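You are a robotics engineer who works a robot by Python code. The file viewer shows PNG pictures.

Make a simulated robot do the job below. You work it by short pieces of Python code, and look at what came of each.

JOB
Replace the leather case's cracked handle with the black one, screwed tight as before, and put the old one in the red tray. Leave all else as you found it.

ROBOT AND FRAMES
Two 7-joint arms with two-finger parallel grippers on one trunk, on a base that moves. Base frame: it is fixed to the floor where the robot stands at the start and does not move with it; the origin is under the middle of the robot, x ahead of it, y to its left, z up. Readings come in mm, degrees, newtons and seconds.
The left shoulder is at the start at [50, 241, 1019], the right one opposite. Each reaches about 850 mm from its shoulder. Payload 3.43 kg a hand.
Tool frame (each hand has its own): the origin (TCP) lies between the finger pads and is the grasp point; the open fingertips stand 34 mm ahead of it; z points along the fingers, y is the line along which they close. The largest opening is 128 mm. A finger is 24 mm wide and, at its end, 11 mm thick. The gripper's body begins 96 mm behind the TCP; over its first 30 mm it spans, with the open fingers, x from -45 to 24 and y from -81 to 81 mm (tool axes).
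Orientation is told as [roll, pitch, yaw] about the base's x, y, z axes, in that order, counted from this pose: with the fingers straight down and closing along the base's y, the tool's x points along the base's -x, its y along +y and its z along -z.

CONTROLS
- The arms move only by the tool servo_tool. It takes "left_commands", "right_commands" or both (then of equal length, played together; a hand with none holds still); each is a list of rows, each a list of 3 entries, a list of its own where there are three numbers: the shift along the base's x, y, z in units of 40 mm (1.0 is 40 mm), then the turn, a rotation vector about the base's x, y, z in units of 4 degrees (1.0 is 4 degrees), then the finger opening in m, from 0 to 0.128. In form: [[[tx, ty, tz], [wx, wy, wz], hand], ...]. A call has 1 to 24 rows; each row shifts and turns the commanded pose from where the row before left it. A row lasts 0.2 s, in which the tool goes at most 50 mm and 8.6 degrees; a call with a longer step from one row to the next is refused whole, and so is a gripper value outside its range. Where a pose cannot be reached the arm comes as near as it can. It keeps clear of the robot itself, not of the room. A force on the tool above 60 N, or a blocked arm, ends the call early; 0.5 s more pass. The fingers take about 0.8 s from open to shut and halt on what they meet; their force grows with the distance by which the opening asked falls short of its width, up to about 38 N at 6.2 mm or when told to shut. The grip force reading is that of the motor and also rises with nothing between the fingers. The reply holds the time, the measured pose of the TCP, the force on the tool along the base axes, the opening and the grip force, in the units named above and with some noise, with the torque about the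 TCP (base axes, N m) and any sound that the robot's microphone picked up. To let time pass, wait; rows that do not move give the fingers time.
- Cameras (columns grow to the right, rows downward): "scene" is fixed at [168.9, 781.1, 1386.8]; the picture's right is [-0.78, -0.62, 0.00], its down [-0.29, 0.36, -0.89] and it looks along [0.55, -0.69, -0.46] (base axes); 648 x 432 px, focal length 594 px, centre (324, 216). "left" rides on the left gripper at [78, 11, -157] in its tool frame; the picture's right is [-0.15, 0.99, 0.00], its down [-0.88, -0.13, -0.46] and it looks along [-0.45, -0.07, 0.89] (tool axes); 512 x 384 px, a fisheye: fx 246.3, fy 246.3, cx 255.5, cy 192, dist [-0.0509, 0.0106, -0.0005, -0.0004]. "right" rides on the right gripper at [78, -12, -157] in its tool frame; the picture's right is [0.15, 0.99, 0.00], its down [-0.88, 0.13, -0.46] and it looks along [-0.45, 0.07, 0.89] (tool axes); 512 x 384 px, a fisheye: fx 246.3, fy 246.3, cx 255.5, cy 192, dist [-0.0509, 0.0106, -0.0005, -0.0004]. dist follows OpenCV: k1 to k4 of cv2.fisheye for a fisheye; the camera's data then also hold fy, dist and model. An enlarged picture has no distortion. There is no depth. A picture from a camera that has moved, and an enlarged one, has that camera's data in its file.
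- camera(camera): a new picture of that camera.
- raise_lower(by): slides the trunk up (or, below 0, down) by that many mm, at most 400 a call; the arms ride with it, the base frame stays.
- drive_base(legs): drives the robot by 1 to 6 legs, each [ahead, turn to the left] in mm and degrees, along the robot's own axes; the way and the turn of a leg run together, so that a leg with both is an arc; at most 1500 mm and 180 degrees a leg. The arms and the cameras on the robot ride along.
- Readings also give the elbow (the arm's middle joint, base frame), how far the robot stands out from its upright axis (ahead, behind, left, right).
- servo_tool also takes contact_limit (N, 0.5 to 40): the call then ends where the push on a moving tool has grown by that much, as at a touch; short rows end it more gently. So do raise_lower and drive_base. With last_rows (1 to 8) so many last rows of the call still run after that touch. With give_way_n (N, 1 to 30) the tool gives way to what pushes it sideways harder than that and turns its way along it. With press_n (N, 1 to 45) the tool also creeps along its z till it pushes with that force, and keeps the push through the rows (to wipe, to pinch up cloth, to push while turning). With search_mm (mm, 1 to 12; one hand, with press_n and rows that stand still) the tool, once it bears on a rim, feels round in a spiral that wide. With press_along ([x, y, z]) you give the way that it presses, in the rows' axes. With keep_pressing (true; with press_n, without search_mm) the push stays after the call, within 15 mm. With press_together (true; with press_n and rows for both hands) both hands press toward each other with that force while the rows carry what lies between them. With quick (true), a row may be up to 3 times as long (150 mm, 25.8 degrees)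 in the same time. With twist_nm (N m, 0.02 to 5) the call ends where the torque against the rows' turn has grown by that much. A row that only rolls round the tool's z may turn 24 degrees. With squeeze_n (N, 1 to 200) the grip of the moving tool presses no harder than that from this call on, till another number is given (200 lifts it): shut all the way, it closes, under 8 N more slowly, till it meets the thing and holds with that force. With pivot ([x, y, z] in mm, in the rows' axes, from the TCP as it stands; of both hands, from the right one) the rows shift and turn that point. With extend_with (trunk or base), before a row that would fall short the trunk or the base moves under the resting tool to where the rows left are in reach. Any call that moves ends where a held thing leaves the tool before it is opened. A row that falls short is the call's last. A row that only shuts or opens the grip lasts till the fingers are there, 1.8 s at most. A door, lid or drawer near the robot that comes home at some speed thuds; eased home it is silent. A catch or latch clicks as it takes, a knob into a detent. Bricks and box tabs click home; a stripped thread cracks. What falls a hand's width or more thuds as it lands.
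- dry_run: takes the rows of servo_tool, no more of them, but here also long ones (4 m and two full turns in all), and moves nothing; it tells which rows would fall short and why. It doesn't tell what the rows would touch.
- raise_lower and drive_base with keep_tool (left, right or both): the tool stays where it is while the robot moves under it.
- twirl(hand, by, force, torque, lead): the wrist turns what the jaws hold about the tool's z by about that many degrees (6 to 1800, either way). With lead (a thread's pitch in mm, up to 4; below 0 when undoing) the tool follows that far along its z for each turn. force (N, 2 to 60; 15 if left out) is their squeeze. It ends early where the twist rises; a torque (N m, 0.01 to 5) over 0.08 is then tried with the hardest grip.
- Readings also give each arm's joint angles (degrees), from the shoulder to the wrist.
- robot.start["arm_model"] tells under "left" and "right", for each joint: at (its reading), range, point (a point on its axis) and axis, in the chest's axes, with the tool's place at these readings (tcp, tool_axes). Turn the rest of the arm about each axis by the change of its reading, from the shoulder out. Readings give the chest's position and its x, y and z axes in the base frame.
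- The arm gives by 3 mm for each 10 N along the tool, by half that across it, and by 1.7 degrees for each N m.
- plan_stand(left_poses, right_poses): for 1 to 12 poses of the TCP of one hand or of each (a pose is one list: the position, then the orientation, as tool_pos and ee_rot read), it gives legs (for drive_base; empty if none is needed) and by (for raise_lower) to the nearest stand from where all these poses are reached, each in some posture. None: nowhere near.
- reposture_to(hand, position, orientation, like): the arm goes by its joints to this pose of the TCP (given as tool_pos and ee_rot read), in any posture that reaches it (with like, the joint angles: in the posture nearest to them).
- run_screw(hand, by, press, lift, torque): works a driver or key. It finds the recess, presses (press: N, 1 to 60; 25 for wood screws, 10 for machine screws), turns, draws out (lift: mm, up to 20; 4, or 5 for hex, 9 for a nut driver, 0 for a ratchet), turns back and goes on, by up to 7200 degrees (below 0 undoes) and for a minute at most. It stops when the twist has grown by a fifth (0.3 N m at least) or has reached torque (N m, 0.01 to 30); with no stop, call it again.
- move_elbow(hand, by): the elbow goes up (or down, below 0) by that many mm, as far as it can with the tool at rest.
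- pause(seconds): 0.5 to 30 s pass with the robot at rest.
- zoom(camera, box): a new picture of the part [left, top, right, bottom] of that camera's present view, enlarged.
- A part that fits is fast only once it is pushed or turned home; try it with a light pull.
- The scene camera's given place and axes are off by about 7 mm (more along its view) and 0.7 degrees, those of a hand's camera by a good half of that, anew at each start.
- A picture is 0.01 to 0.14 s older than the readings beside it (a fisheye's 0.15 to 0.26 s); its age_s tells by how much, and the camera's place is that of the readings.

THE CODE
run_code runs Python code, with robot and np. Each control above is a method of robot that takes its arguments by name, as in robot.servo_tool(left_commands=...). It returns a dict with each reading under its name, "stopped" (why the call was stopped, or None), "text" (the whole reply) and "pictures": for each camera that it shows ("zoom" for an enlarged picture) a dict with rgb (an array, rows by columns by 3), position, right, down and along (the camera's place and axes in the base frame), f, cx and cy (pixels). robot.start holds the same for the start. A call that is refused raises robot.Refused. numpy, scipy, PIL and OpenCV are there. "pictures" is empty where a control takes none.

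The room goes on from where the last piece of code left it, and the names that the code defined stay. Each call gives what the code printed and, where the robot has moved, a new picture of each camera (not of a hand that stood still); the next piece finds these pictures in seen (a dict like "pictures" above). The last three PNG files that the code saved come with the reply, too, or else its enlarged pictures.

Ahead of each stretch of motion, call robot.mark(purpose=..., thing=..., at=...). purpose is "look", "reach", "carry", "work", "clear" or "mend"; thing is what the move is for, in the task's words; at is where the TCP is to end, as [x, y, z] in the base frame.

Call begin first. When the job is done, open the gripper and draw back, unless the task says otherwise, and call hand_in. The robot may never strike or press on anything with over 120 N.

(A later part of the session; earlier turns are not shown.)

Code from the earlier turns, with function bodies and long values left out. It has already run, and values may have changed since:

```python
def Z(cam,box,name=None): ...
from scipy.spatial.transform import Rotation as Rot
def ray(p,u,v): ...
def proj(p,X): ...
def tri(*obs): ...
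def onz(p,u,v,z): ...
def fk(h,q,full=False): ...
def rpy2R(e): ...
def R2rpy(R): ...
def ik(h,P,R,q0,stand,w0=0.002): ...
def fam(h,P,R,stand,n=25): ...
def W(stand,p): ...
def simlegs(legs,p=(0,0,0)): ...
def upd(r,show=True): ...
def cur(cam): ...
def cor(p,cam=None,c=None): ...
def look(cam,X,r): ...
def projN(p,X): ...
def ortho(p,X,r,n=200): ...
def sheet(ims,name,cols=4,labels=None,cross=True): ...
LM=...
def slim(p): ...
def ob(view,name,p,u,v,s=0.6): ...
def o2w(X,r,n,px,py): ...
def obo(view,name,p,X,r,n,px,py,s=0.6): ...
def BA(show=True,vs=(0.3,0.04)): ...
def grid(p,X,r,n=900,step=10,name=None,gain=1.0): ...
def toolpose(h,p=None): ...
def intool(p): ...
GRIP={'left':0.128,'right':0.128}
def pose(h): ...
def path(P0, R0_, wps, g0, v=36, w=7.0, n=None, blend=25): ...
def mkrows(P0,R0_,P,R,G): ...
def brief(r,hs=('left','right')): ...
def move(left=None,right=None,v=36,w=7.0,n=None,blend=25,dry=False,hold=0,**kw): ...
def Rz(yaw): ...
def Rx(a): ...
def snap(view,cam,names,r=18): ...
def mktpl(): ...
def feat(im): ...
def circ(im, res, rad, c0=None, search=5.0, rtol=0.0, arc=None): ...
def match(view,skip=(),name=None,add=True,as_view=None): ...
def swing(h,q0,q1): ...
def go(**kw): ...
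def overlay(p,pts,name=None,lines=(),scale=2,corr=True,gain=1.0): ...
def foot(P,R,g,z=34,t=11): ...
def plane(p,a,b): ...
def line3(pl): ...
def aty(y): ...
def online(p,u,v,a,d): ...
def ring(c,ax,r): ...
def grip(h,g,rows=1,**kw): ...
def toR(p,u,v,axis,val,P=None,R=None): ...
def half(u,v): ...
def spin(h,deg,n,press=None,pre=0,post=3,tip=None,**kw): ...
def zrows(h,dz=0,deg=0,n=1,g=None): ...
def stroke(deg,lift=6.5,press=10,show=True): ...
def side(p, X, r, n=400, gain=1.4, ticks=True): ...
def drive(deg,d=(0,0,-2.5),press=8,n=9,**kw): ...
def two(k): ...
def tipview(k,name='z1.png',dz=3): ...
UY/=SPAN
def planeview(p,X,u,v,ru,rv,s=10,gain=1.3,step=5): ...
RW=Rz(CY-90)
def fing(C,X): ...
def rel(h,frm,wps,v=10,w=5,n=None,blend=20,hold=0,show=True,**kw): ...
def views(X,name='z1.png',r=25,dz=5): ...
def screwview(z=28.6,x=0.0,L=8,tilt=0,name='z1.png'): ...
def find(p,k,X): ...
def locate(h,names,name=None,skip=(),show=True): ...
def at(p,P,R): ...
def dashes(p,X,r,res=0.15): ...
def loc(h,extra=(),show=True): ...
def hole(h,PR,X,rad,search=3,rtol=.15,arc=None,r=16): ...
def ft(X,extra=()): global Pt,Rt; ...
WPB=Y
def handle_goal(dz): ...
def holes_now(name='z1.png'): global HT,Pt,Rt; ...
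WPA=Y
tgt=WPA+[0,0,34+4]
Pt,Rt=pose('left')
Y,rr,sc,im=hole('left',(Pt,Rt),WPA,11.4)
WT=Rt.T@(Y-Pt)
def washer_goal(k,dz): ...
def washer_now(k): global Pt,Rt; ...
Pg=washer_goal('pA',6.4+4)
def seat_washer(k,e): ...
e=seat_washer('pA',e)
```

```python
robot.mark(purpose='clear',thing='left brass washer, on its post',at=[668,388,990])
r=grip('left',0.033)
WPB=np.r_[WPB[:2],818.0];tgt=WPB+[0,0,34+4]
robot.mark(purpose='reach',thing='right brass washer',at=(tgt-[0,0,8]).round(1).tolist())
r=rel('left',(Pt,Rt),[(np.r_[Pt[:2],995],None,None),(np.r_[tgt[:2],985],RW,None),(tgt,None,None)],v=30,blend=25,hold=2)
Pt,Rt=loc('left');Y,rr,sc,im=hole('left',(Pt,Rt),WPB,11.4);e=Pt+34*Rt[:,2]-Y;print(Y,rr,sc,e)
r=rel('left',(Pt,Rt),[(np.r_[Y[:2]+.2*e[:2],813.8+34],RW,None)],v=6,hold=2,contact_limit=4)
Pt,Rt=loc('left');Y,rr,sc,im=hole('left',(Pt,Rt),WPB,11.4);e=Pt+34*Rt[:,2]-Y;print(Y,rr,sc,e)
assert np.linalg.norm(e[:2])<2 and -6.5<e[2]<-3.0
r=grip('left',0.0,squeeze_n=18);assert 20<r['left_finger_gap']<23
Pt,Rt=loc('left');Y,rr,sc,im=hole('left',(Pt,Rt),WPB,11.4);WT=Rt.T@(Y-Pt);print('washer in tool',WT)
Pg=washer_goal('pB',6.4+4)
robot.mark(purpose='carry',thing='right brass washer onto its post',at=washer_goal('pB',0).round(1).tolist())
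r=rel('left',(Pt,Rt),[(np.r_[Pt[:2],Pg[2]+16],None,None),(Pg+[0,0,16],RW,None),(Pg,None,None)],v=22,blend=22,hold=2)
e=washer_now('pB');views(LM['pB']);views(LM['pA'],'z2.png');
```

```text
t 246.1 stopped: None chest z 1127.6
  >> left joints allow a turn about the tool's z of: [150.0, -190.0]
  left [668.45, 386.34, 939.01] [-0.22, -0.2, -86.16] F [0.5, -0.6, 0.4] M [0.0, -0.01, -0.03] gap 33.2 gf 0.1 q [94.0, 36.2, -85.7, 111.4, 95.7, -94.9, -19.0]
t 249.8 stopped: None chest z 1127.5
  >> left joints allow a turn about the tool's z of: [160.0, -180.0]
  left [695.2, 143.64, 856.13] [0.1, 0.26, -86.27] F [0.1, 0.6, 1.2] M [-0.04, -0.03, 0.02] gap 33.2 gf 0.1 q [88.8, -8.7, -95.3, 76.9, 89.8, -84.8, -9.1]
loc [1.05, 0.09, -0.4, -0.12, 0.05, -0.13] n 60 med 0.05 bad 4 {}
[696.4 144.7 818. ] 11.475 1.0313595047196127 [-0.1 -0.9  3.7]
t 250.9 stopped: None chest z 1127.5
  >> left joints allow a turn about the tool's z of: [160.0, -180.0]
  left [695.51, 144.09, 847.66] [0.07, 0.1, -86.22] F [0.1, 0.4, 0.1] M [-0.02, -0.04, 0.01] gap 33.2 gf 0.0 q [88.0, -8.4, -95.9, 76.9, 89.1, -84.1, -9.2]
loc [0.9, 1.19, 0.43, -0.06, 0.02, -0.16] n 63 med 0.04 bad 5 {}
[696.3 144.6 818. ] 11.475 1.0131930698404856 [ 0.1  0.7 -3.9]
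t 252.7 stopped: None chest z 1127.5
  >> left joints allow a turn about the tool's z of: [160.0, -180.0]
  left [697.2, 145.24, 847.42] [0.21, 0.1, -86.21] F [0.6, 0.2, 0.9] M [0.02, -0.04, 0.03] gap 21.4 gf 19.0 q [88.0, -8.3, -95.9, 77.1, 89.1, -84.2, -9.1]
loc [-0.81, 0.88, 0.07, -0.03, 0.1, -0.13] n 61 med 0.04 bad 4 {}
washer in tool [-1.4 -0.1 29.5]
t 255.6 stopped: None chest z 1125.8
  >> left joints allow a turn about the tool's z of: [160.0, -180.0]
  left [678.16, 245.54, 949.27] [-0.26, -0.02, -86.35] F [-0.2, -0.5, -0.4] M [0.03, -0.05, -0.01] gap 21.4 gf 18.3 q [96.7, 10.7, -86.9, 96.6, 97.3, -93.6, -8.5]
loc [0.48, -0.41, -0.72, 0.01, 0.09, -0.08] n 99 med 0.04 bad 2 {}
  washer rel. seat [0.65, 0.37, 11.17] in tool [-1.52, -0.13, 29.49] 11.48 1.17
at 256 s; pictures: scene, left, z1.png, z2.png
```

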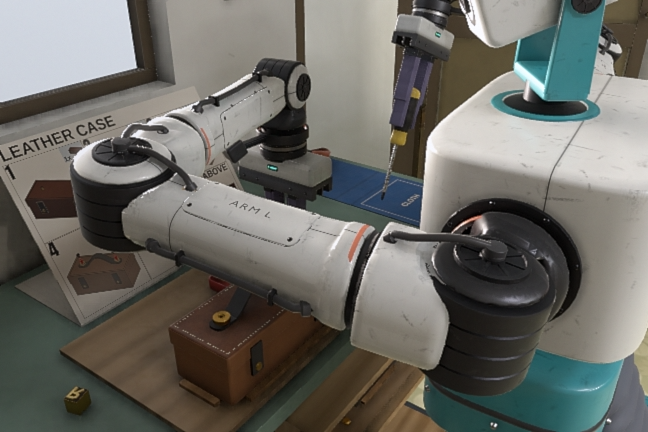

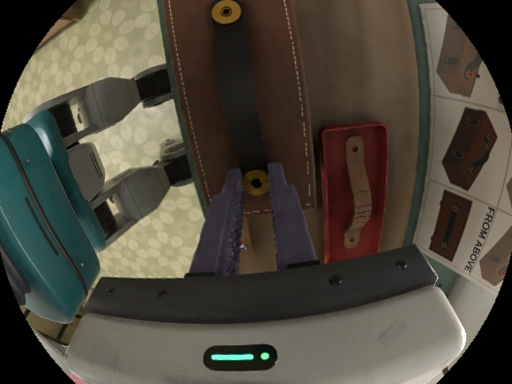

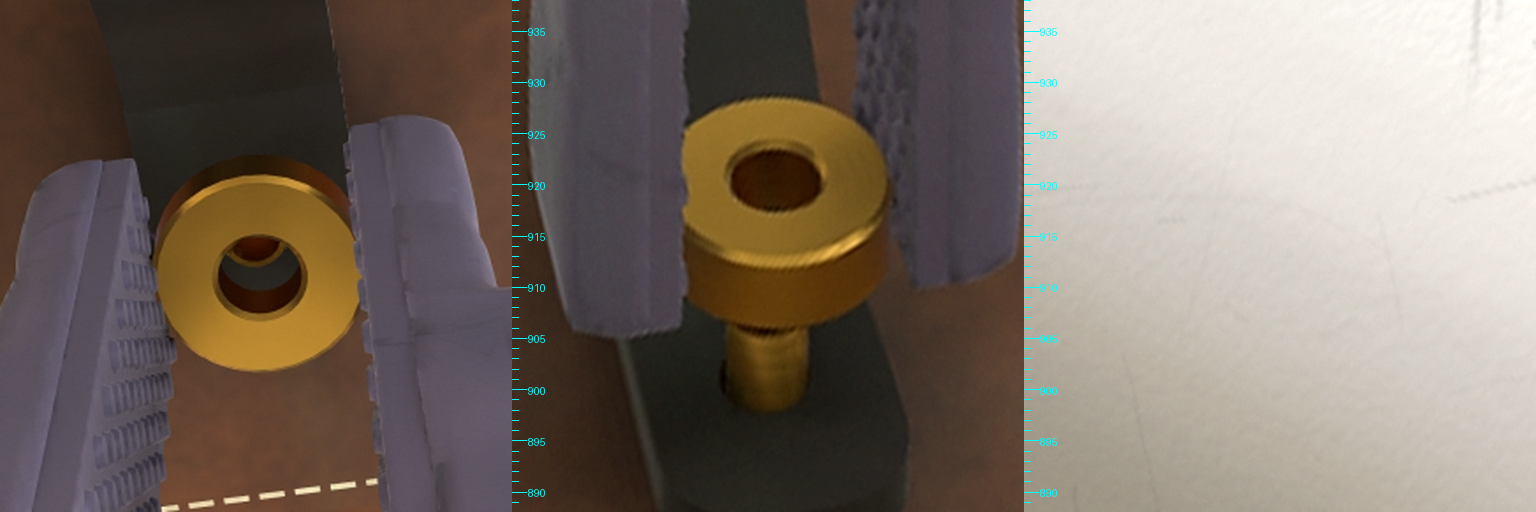

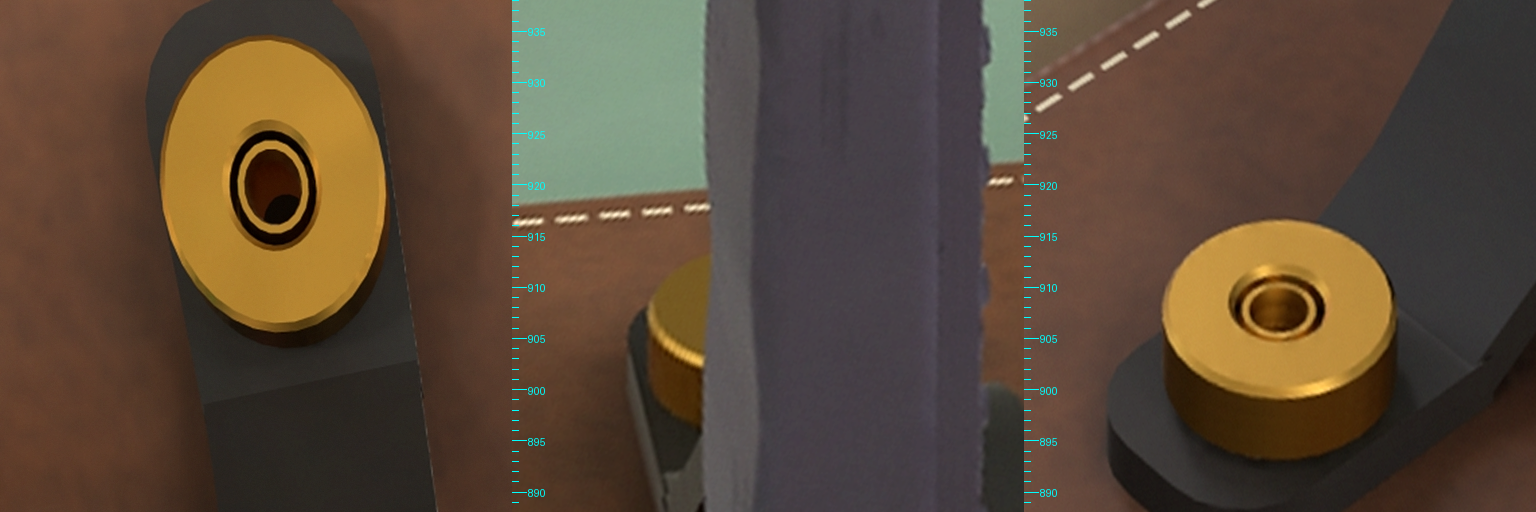

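```python
e=seat_washer('pB',e);views(LM['pB']);
```

```text
t 257.3 stopped: stopped in row 6 (left hand): the force on the tool changed by as much as was asked; the commanded pose now lies on the row's line, as far along as the tool got chest z 1125.8
  >> left joints allow a turn about the tool's z of: [160.0, -180.0]
  >> stopped in row 6 (left hand): the force on the tool changed by as much as was asked; the commanded pose now lies on the row's line, as far along as the tool got
  left [677.09, 244.16, 942.91] [-0.3, 0.11, -86.23] F [0.6, 0.3, -0.2] M [0.03, 0.0, -0.02] gap 21.4 gf 18.2 q [96.0, 10.6, -87.4, 96.9, 96.5, -93.0, -8.1]
loc [0.84, -0.18, -1.77, -0.13, 0.01, -0.18] n 101 med 0.05 bad 2 {}
  washer rel. seat [-0.03, -0.78, 3.76] in tool [-1.52, -0.1, 29.49] 11.48 1.28
at 257 s; pictures: scene, left, z1.png
```

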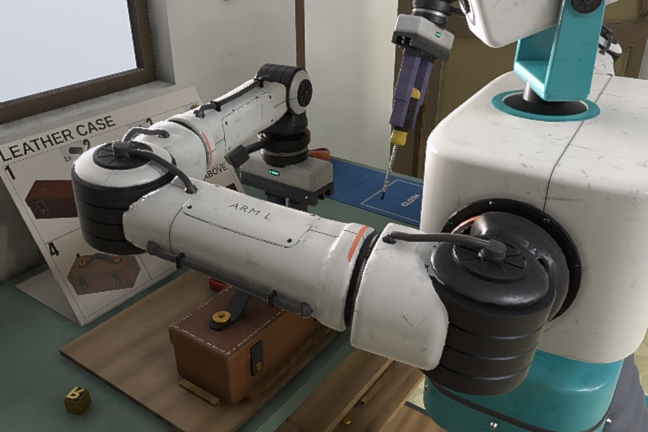

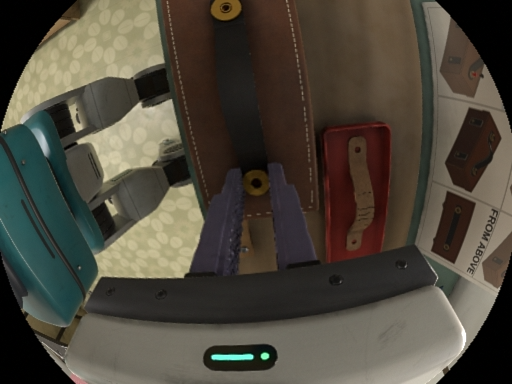

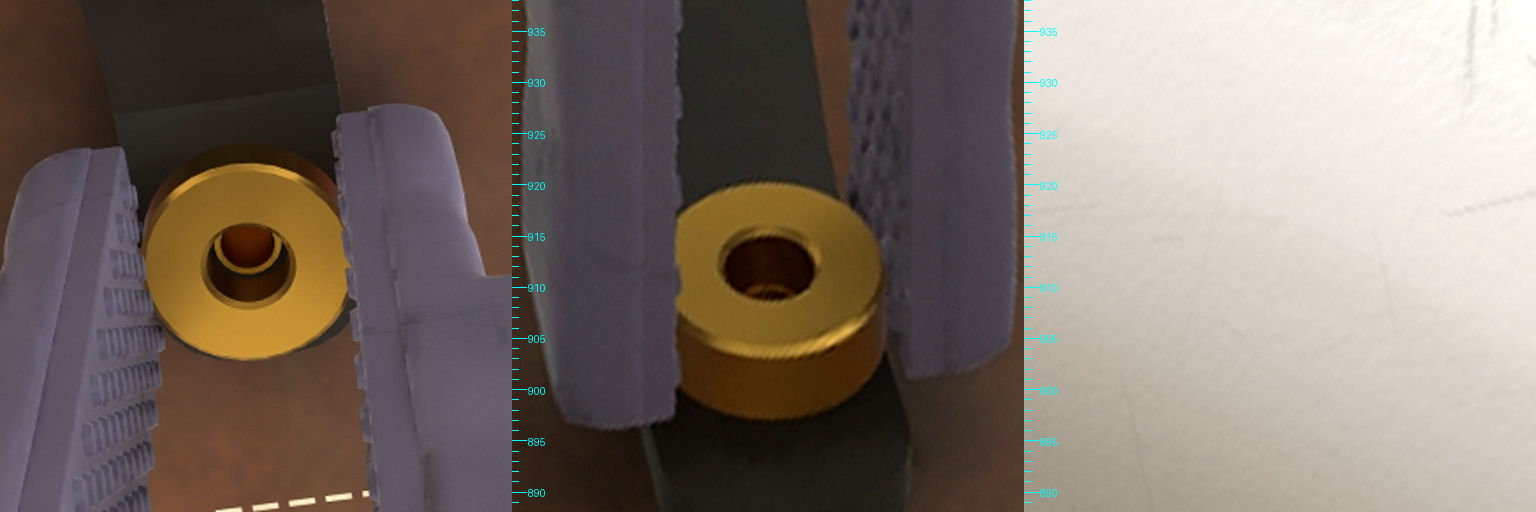

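```python
rows=[[[0,.6/40,-.5/40],[0,0,0],0.0]]+zrows('left',-6.5,0,4)
r=upd(robot.servo_tool(left_commands=rows,contact_limit=3.5),False);brief(r,['left']);e=washer_now('pB');views(LM['pB']);
```

```text
t 258.9 stopped: stopped in row 5 (left hand): the force on the tool changed by as much as was asked; the commanded pose now lies on the row's line, as far along as the tool got chest z 1125.8
  >> left joints allow a turn about the tool's z of: [160.0, -180.0]
  >> stopped in row 5 (left hand): the force on the tool changed by as much as was asked; the commanded pose now lies on the row's line, as far along as the tool got
  left [677.31, 244.2, 936.95] [-0.31, -0.06, -86.3] F [-0.3, -0.3, -0.6] M [0.02, 0.0, -0.02] gap 21.4 gf 17.8 q [95.5, 10.7, -87.7, 97.0, 96.0, -92.7, -8.1]
loc [0.74, 0.12, -0.14, 0.01, 0.0, -0.11] n 99 med 0.04 bad 2 {}
  washer rel. seat [0.07, -0.47, -0.58] in tool [-1.52, -0.13, 29.49] 11.48 1.34
at 259 s; pictures: scene, left, z1.png
```

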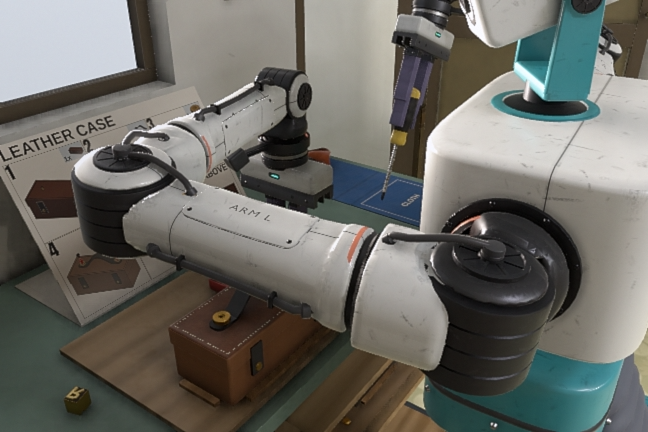

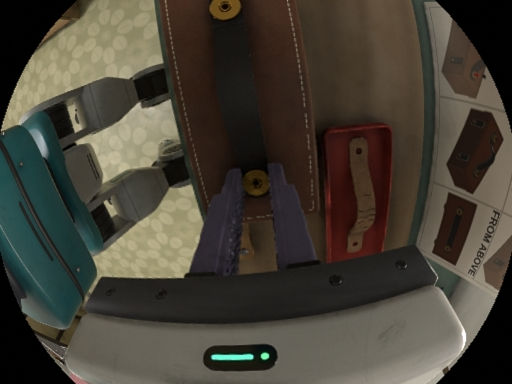

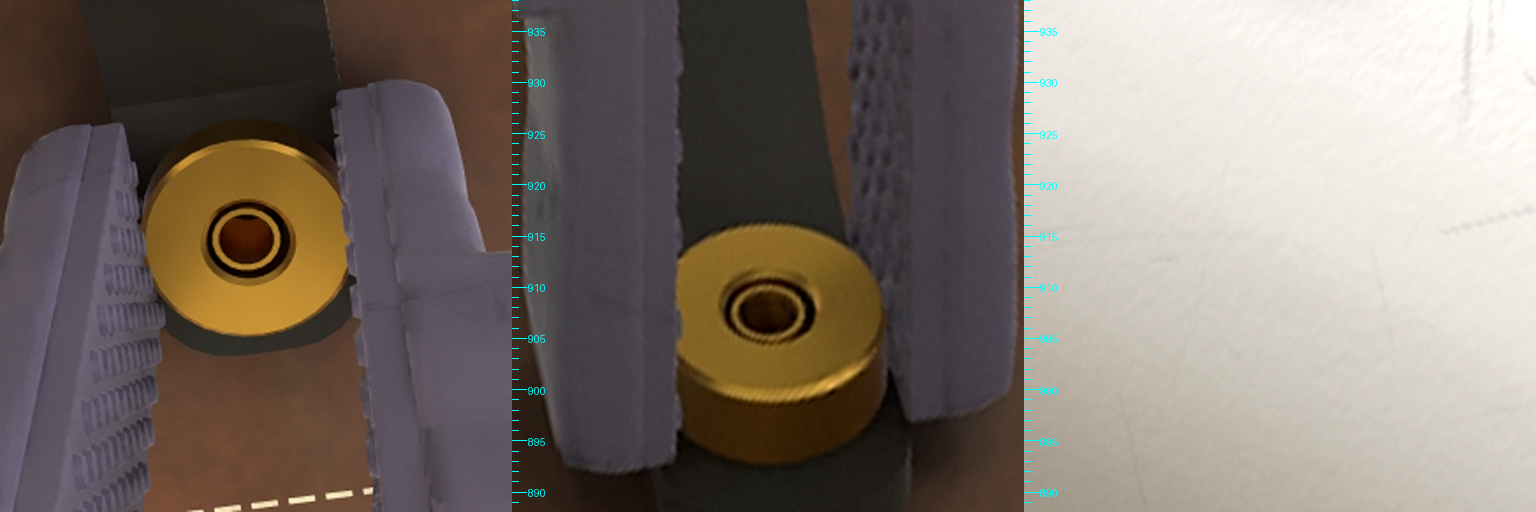

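```python
robot.mark(purpose='clear',thing='right brass washer, on its post',at=[678,244,965])
r=grip('left',0.031)
tgt=LM['h1']+[0,0,34+4.3+4]
robot.mark(purpose='reach',thing='right screw, in the block',at=(LM['h1']+[0,0,34.5]).round(1).tolist())
r=rel('left',(Pt,Rt),[(np.r_[Pt[:2],968],None,None),(np.r_[tgt[:2],950],RW,0.020),(tgt,None,None)],v=26,blend=22,hold=2)
e=ft(LM['h1'])
def headpos(k):
    Y,rr,sc,im=hole('left',(Pt,Rt),LM[k]+[0,0,4.3],4.3,search=1.0,rtol=.1);print('  head top',np.round(Y-LM[k],2).tolist(),round(rr,2),round(sc,2));return Y,im
Y,im=headpos('h1');Y2,im2=headpos('h2');sheet([im,im2],'z2.png')
views(LM['h1']);
```

```text
t 259.6 stopped: None chest z 1125.8
  >> left joints allow a turn about the tool's z of: [160.0, -180.0]
  left [677.42, 244.2, 936.95] [-0.3, -0.06, -86.29] F [-0.3, -0.1, -0.9] M [-0.01, 0.01, -0.05] gap 31.2 gf 0.0 q [95.5, 10.7, -87.7, 97.0, 96.0, -92.7, -8.1]
t 262.5 stopped: None chest z 1125.3
  >> left joints allow a turn about the tool's z of: [170.0, -170.0]
  left [648.4, 99.36, 868.56] [0.16, 0.0, -86.21] F [-0.2, 0.1, 0.5] M [-0.01, -0.03, -0.03] gap 20.2 gf 0.0 q [90.8, -14.8, -94.6, 79.6, 91.4, -85.4, -0.3]
loc [-0.35, 1.33, -0.05, -0.01, 0.06, -0.1] n 40 med 0.02 bad 4 {}
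  rpy [0.1, -0.0, -86.32] fingertips [0.96, -0.51, 10.19] z 834.51
  head top [0.97, 0.25, 4.3] 4.4 0.73
  head top [0.04, -0.38, 4.3] 4.3 0.81
at 263 s; pictures: scene, left, z2.png, z1.png
```

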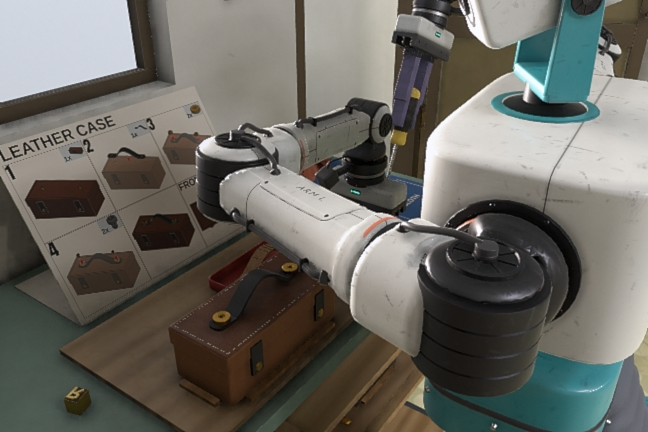

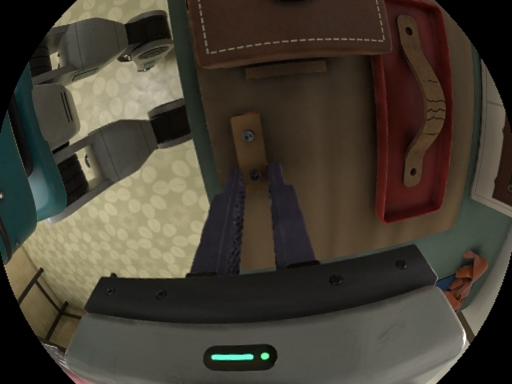

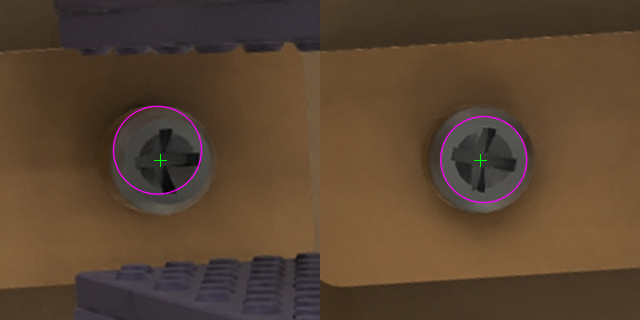

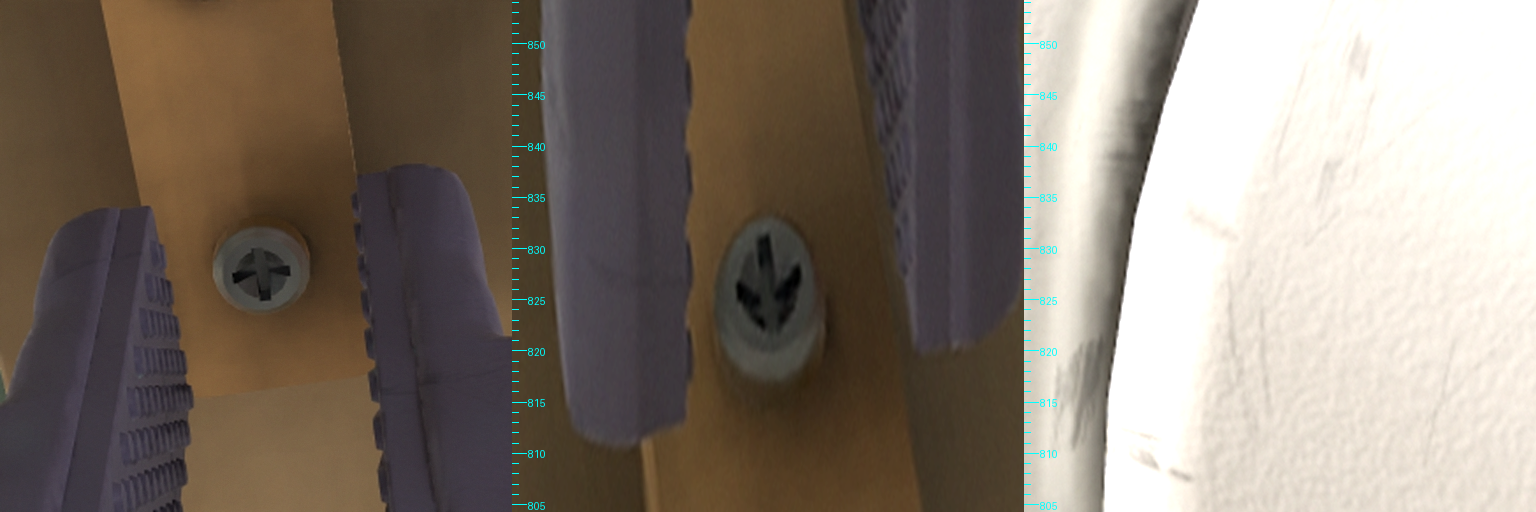

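```python
rows=[[[-.7/40,-.2/40,-4/40],[0,0,0],0.020]]+zrows('left',-6.0,0,3)+zrows('left',0,0,2)
r=upd(robot.servo_tool(left_commands=rows,contact_limit=2.5),False);brief(r,['left']);e=ft(LM['h1'])
screwview(z=29.7+e[2]);
```

```text
t 264.0 stopped: stopped in row 5 (left hand): the force on the tool changed by as much as was asked; the commanded pose now lies on the row's line, as far along as the tool got chest z 1125.2
  >> left joints allow a turn about the tool's z of: [170.0, -170.0]
  >> stopped in row 5 (left hand): the force on the tool changed by as much as was asked; the commanded pose now lies on the row's line, as far along as the tool got
  left [647.74, 98.87, 859.21] [0.14, -0.03, -86.22] F [-0.7, 1.2, 1.0] M [0.05, -0.01, 0.01] gap 20.2 gf 0.2 q [89.8, -14.8, -95.4, 79.7, 90.5, -84.7, -0.2]
loc [-0.39, 2.13, -0.6, -0.0, 0.07, -0.08] n 39 med 0.03 bad 4 {}
  rpy [0.08, -0.03, -86.3] fingertips [0.25, -0.22, 0.3] z 824.62
at 264 s; pictures: scene, left, z1.png
```

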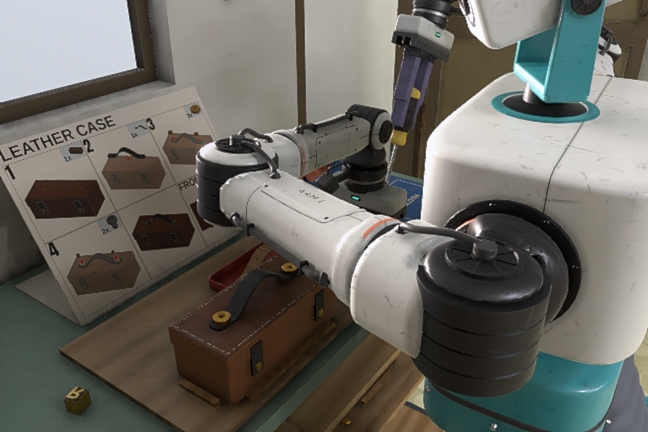

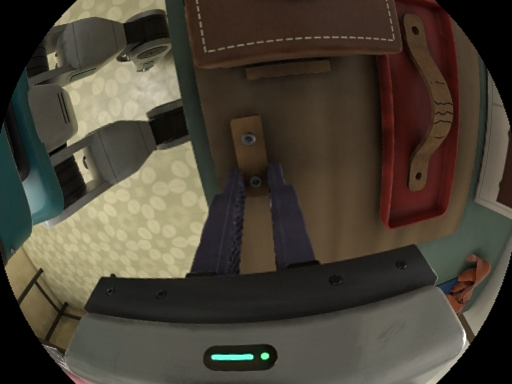

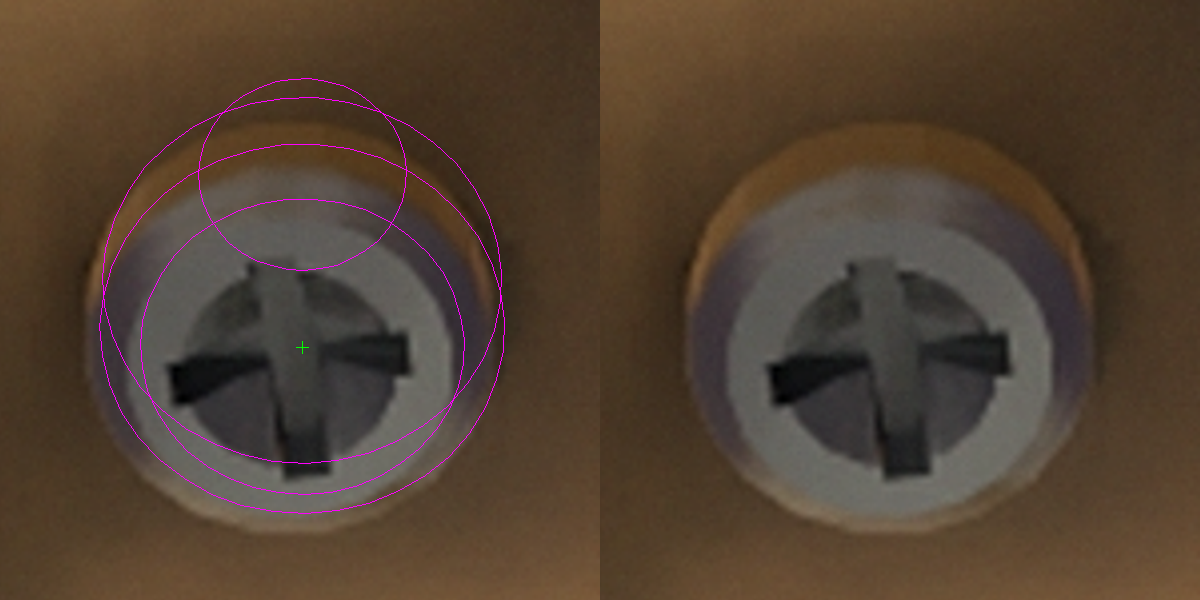

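```python
r=upd(robot.servo_tool(left_commands=[[[-.2/40,-.5/40,.25/40],[0,0,0],0.020],[[0,0,0],[0,0,0],0.0]],squeeze_n=18),False);GRIP['left']=0.0;brief(r,['left']);e=ft(LM['h1'])
assert 9.3<r['left_finger_gap']<11
zh=29.7+e[2]
def headtool(zh):
    P,R=pose('left');Y,rr,sc,im=hole('left',(P,R),P+R@[0,0,zh+4.3],5.4,search=2,rtol=0,arc=None if False else None);return R.T@(Y-P),sc,im
screwview(z=zh,name='z2.png')
ST_=np.array([0,0,zh+4.3+7])
Pg=LM['pB']+[0,0,4]-RW@ST_
robot.mark(purpose='carry',thing='right screw into its post',at=(Pg-[0,0,7]).round(1).tolist())
r=rel('left',(Pt,Rt),[(Pt+[0,0,10],None,None)],v=7,contact_limit=6)
assert not r['stopped']
P1=Pt+[0,0,10]
r=rel('left',(P1,Rt),[(np.r_[P1[:2],Pg[2]+14],None,None),(Pg+[0,0,14],RW,None),(Pg,None,None)],v=22,blend=30,hold=2)
e=ft(LM['pB']);print('tip',Pt+Rt@ST_-LM['pB'])
screwview(z=zh,name='z1.png',L=7);views(LM['pB'],'z3.png',r=16,dz=7);
```

```text
t 265.5 stopped: None chest z 1125.3
  >> left joints allow a turn about the tool's z of: [170.0, -170.0]
  left [647.86, 98.79, 859.2] [0.15, -0.02, -86.22] F [0.3, -0.2, 0.0] M [0.0, 0.04, -0.02] gap 10.0 gf 20.7 q [89.8, -14.8, -95.4, 79.6, 90.5, -84.7, -0.2]
loc [-0.44, 2.2, -0.58, -0.01, 0.05, -0.08] n 39 med 0.03 bad 4 {}
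  rpy [0.1, -0.02, -86.31] fingertips [0.33, -0.22, 0.3] z 824.62
t 266.4 stopped: None chest z 1125.3
  >> left joints allow a turn about the tool's z of: [170.0, -170.0]
  left [647.72, 99.22, 868.31] [0.27, -0.05, -86.12] F [-0.4, 0.0, 1.4] M [-0.01, 0.03, -0.02] gap 10.0 gf 20.5 q [90.6, -14.8, -94.4, 79.8, 91.2, -85.7, -0.1]
t 269.7 stopped: None chest z 1125.3
  >> left joints allow a turn about the tool's z of: [160.0, -180.0]
  left [678.06, 242.05, 953.14] [-0.03, 0.13, -86.2] F [0.3, 0.3, -0.1] M [0.01, -0.05, 0.02] gap 10.0 gf 20.3 q [96.7, 10.3, -85.9, 96.6, 97.2, -94.7, -7.9]
loc [-0.61, 1.71, -0.44, 0.04, 0.12, -0.17] n 105 med 0.07 bad 3 {}
  rpy [-0.15, 0.17, -86.37] fingertips [-0.42, 0.64, 10.6] z 918.7
tip [-0.4  0.7  3.3]
at 270 s; pictures: scene, left, z2.png, z1.png, z3.png
```

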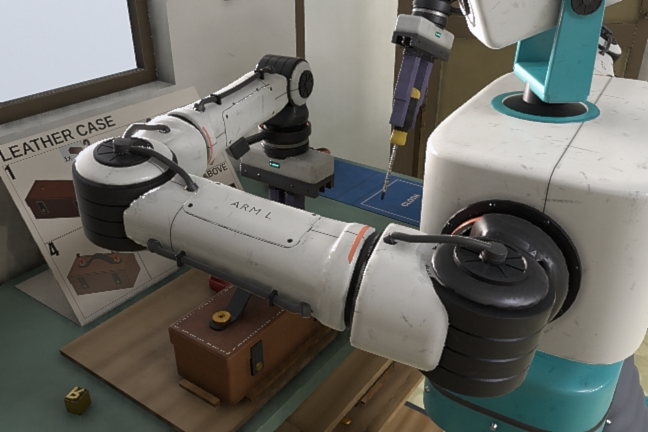

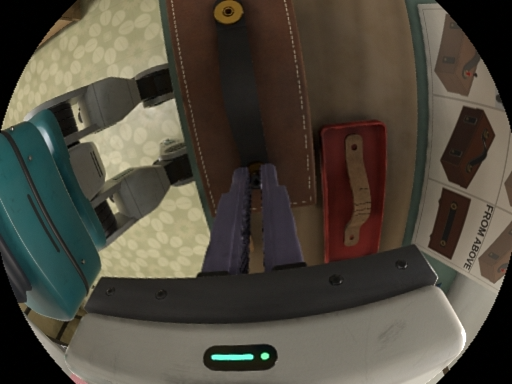

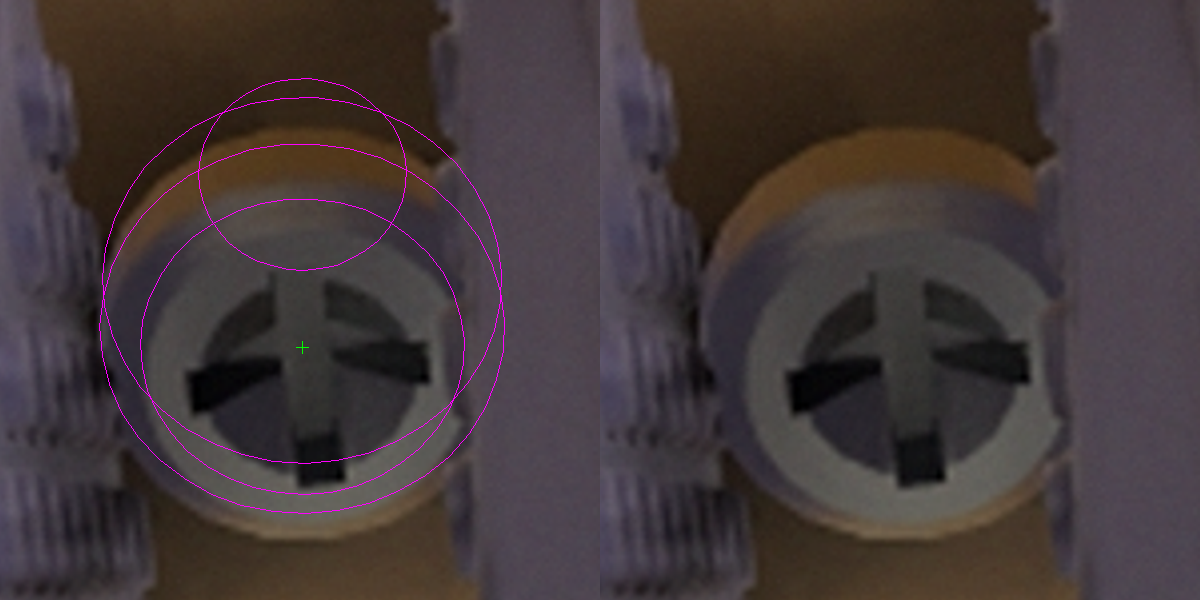

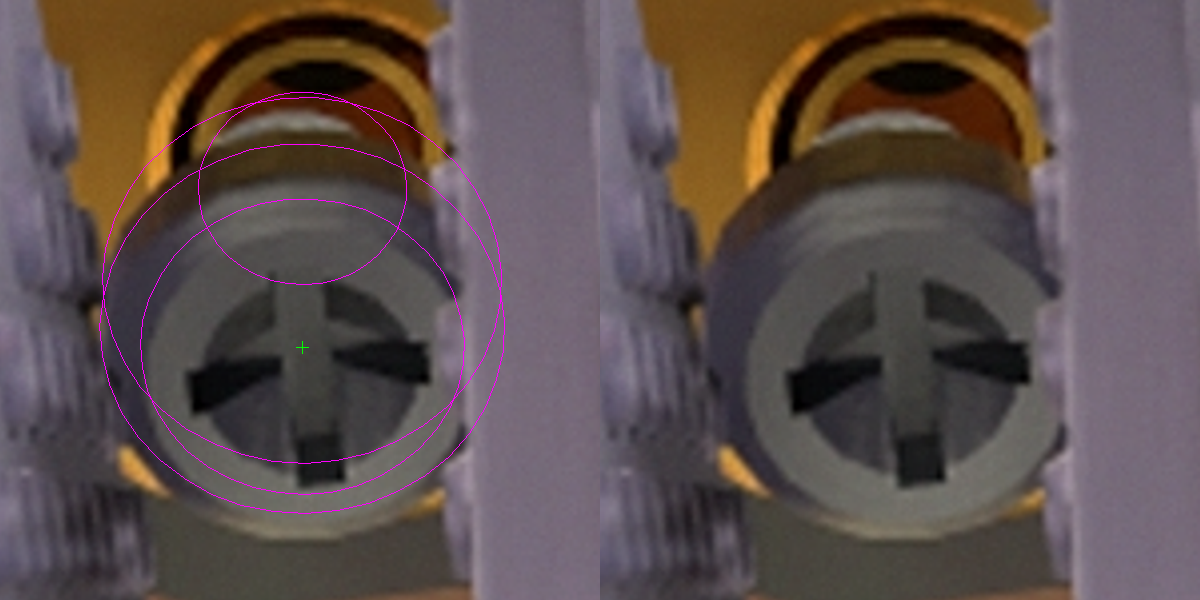

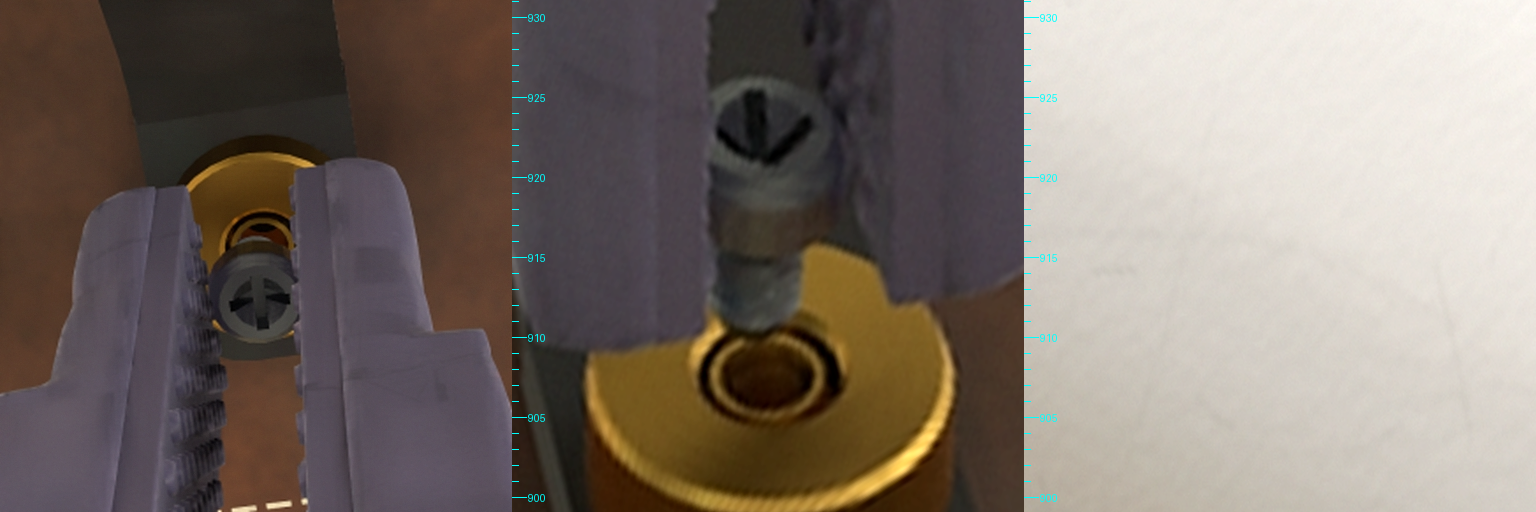

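```python
ST_=np.array([-0.7,-0.42,41.3]);Rg=Rot.from_rotvec(np.radians(-2.4)*UY).as_matrix()@RW
r=rel('left',(Pt,Rt),[(LM['pB']+[0,0,1.3]-Rg@ST_,Rg,None)],v=4,w=2,hold=2,contact_limit=3)
e=ft(LM['pB']);e=Pt+Rt@ST_-LM['pB'];print('tip',e);views(LM['pB'],'z2.png',r=16,dz=7)
if np.linalg.norm(e[:2])<1.0 and not r['stopped']:
    rows=[[[-.7*e[0]/40,-.7*e[1]/40,-.5/40],[0,0,0],0.0]]+zrows('left',-(e[2]+5.5),0,5)
    r=upd(robot.servo_tool(left_commands=rows,contact_limit=2.5),False);brief(r,['left'])
    e=ft(LM['pB']);e=Pt+Rt@ST_-LM['pB'];print('tip',e)
screwview(z=zh,x=-.9,name='z1.png',L=7);views(LM['pB'],'z3.png',r=16,dz=7);
```

```text
t 270.9 stopped: None chest z 1125.3
  >> left joints allow a turn about the tool's z of: [160.0, -180.0]
  left [676.84, 243.17, 951.55] [2.67, -0.16, -86.19] F [-0.3, -0.5, 0.0] M [-0.01, 0.02, -0.02] gap 10.0 gf 20.3 q [97.0, 11.0, -86.2, 99.5, 94.9, -93.4, -5.8]
loc [-0.24, -0.23, -0.41, -0.06, 0.01, -0.15] n 101 med 0.04 bad 3 {}
  rpy [2.66, -0.22, -86.34] fingertips [0.41, -0.31, 9.09] z 917.15
tip [ 0.4 -1.   1.8]
at 271 s; pictures: scene, z2.png, z1.png, z3.png
```

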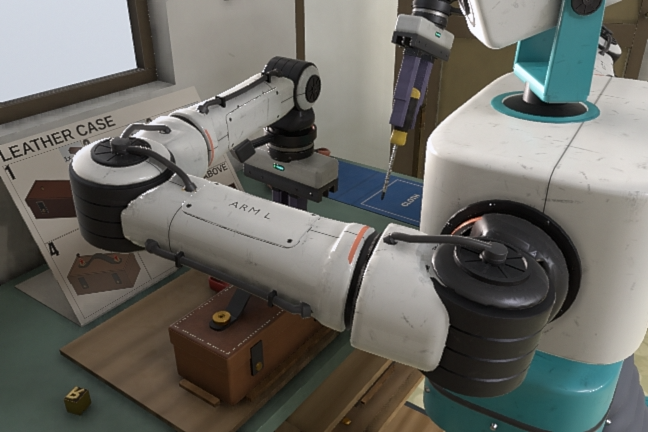

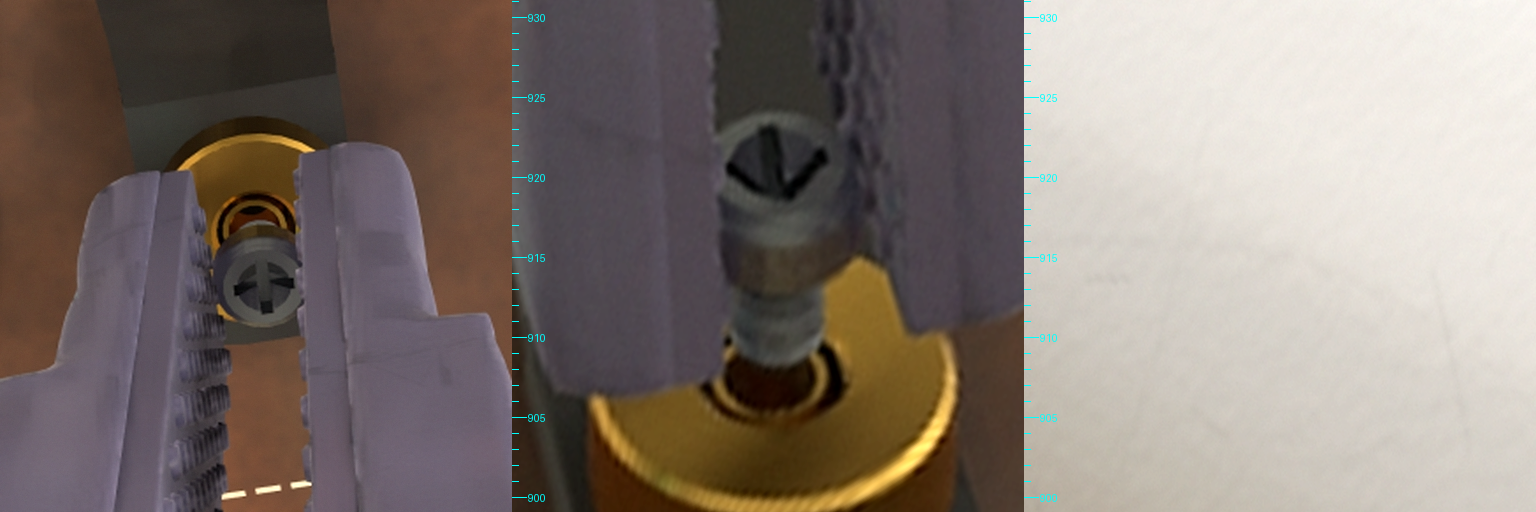

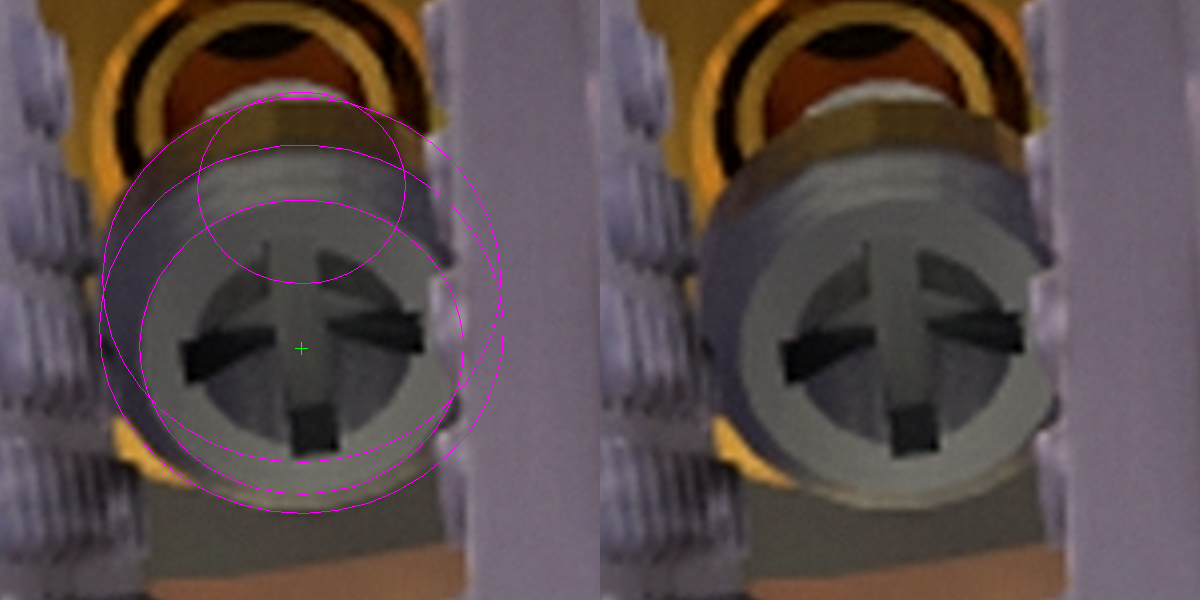

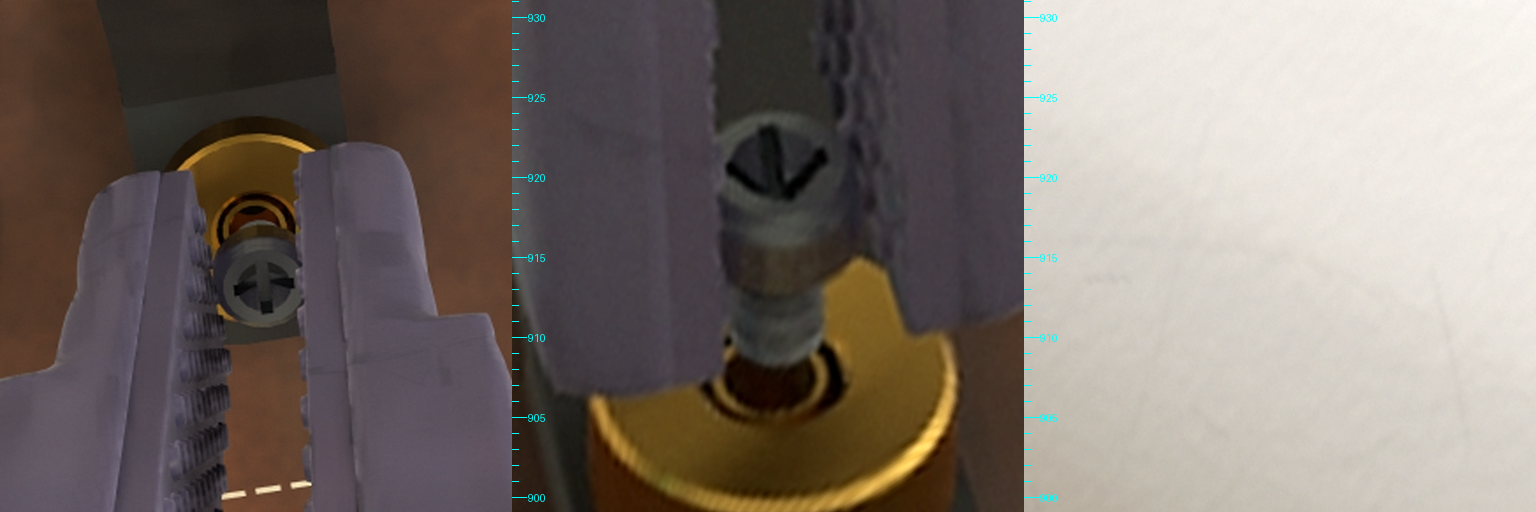

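```python
rows=[[[-.35/40,.65/40,-.5/40],[0,0,0],0.0]]+zrows('left',-7,0,5)
r=upd(robot.servo_tool(left_commands=rows,contact_limit=2.5),False);brief(r,['left'])
e=ft(LM['pB']);e=Pt+Rt@ST_-LM['pB'];print('tip',e)
screwview(z=zh,x=-.9,name='z1.png',L=7);views(LM['pB'],'z3.png',r=16,dz=7);
```

```text
t 272.9 stopped: stopped in row 6 (left hand): the force on the tool changed by as much as was asked; the commanded pose now lies on the row's line, as far along as the tool got chest z 1125.3
  >> left joints allow a turn about the tool's z of: [160.0, -180.0]
  >> stopped in row 6 (left hand): the force on the tool changed by as much as was asked; the commanded pose now lies on the row's line, as far along as the tool got
  left [675.29, 241.75, 944.86] [2.67, -0.24, -86.23] F [0.3, 0.3, -0.2] M [0.0, 0.0, 0.03] gap 10.0 gf 21.0 q [96.4, 11.1, -86.7, 99.8, 94.3, -93.0, -5.7]
loc [1.02, 1.82, 0.1, 0.04, 0.07, -0.12] n 105 med 0.05 bad 3 {}
  rpy [2.61, -0.2, -86.35] fingertips [0.08, 0.33, 2.9] z 910.97
tip [ 0.  -0.4 -4.4]
at 273 s; pictures: scene, left, z1.png, z3.png
```

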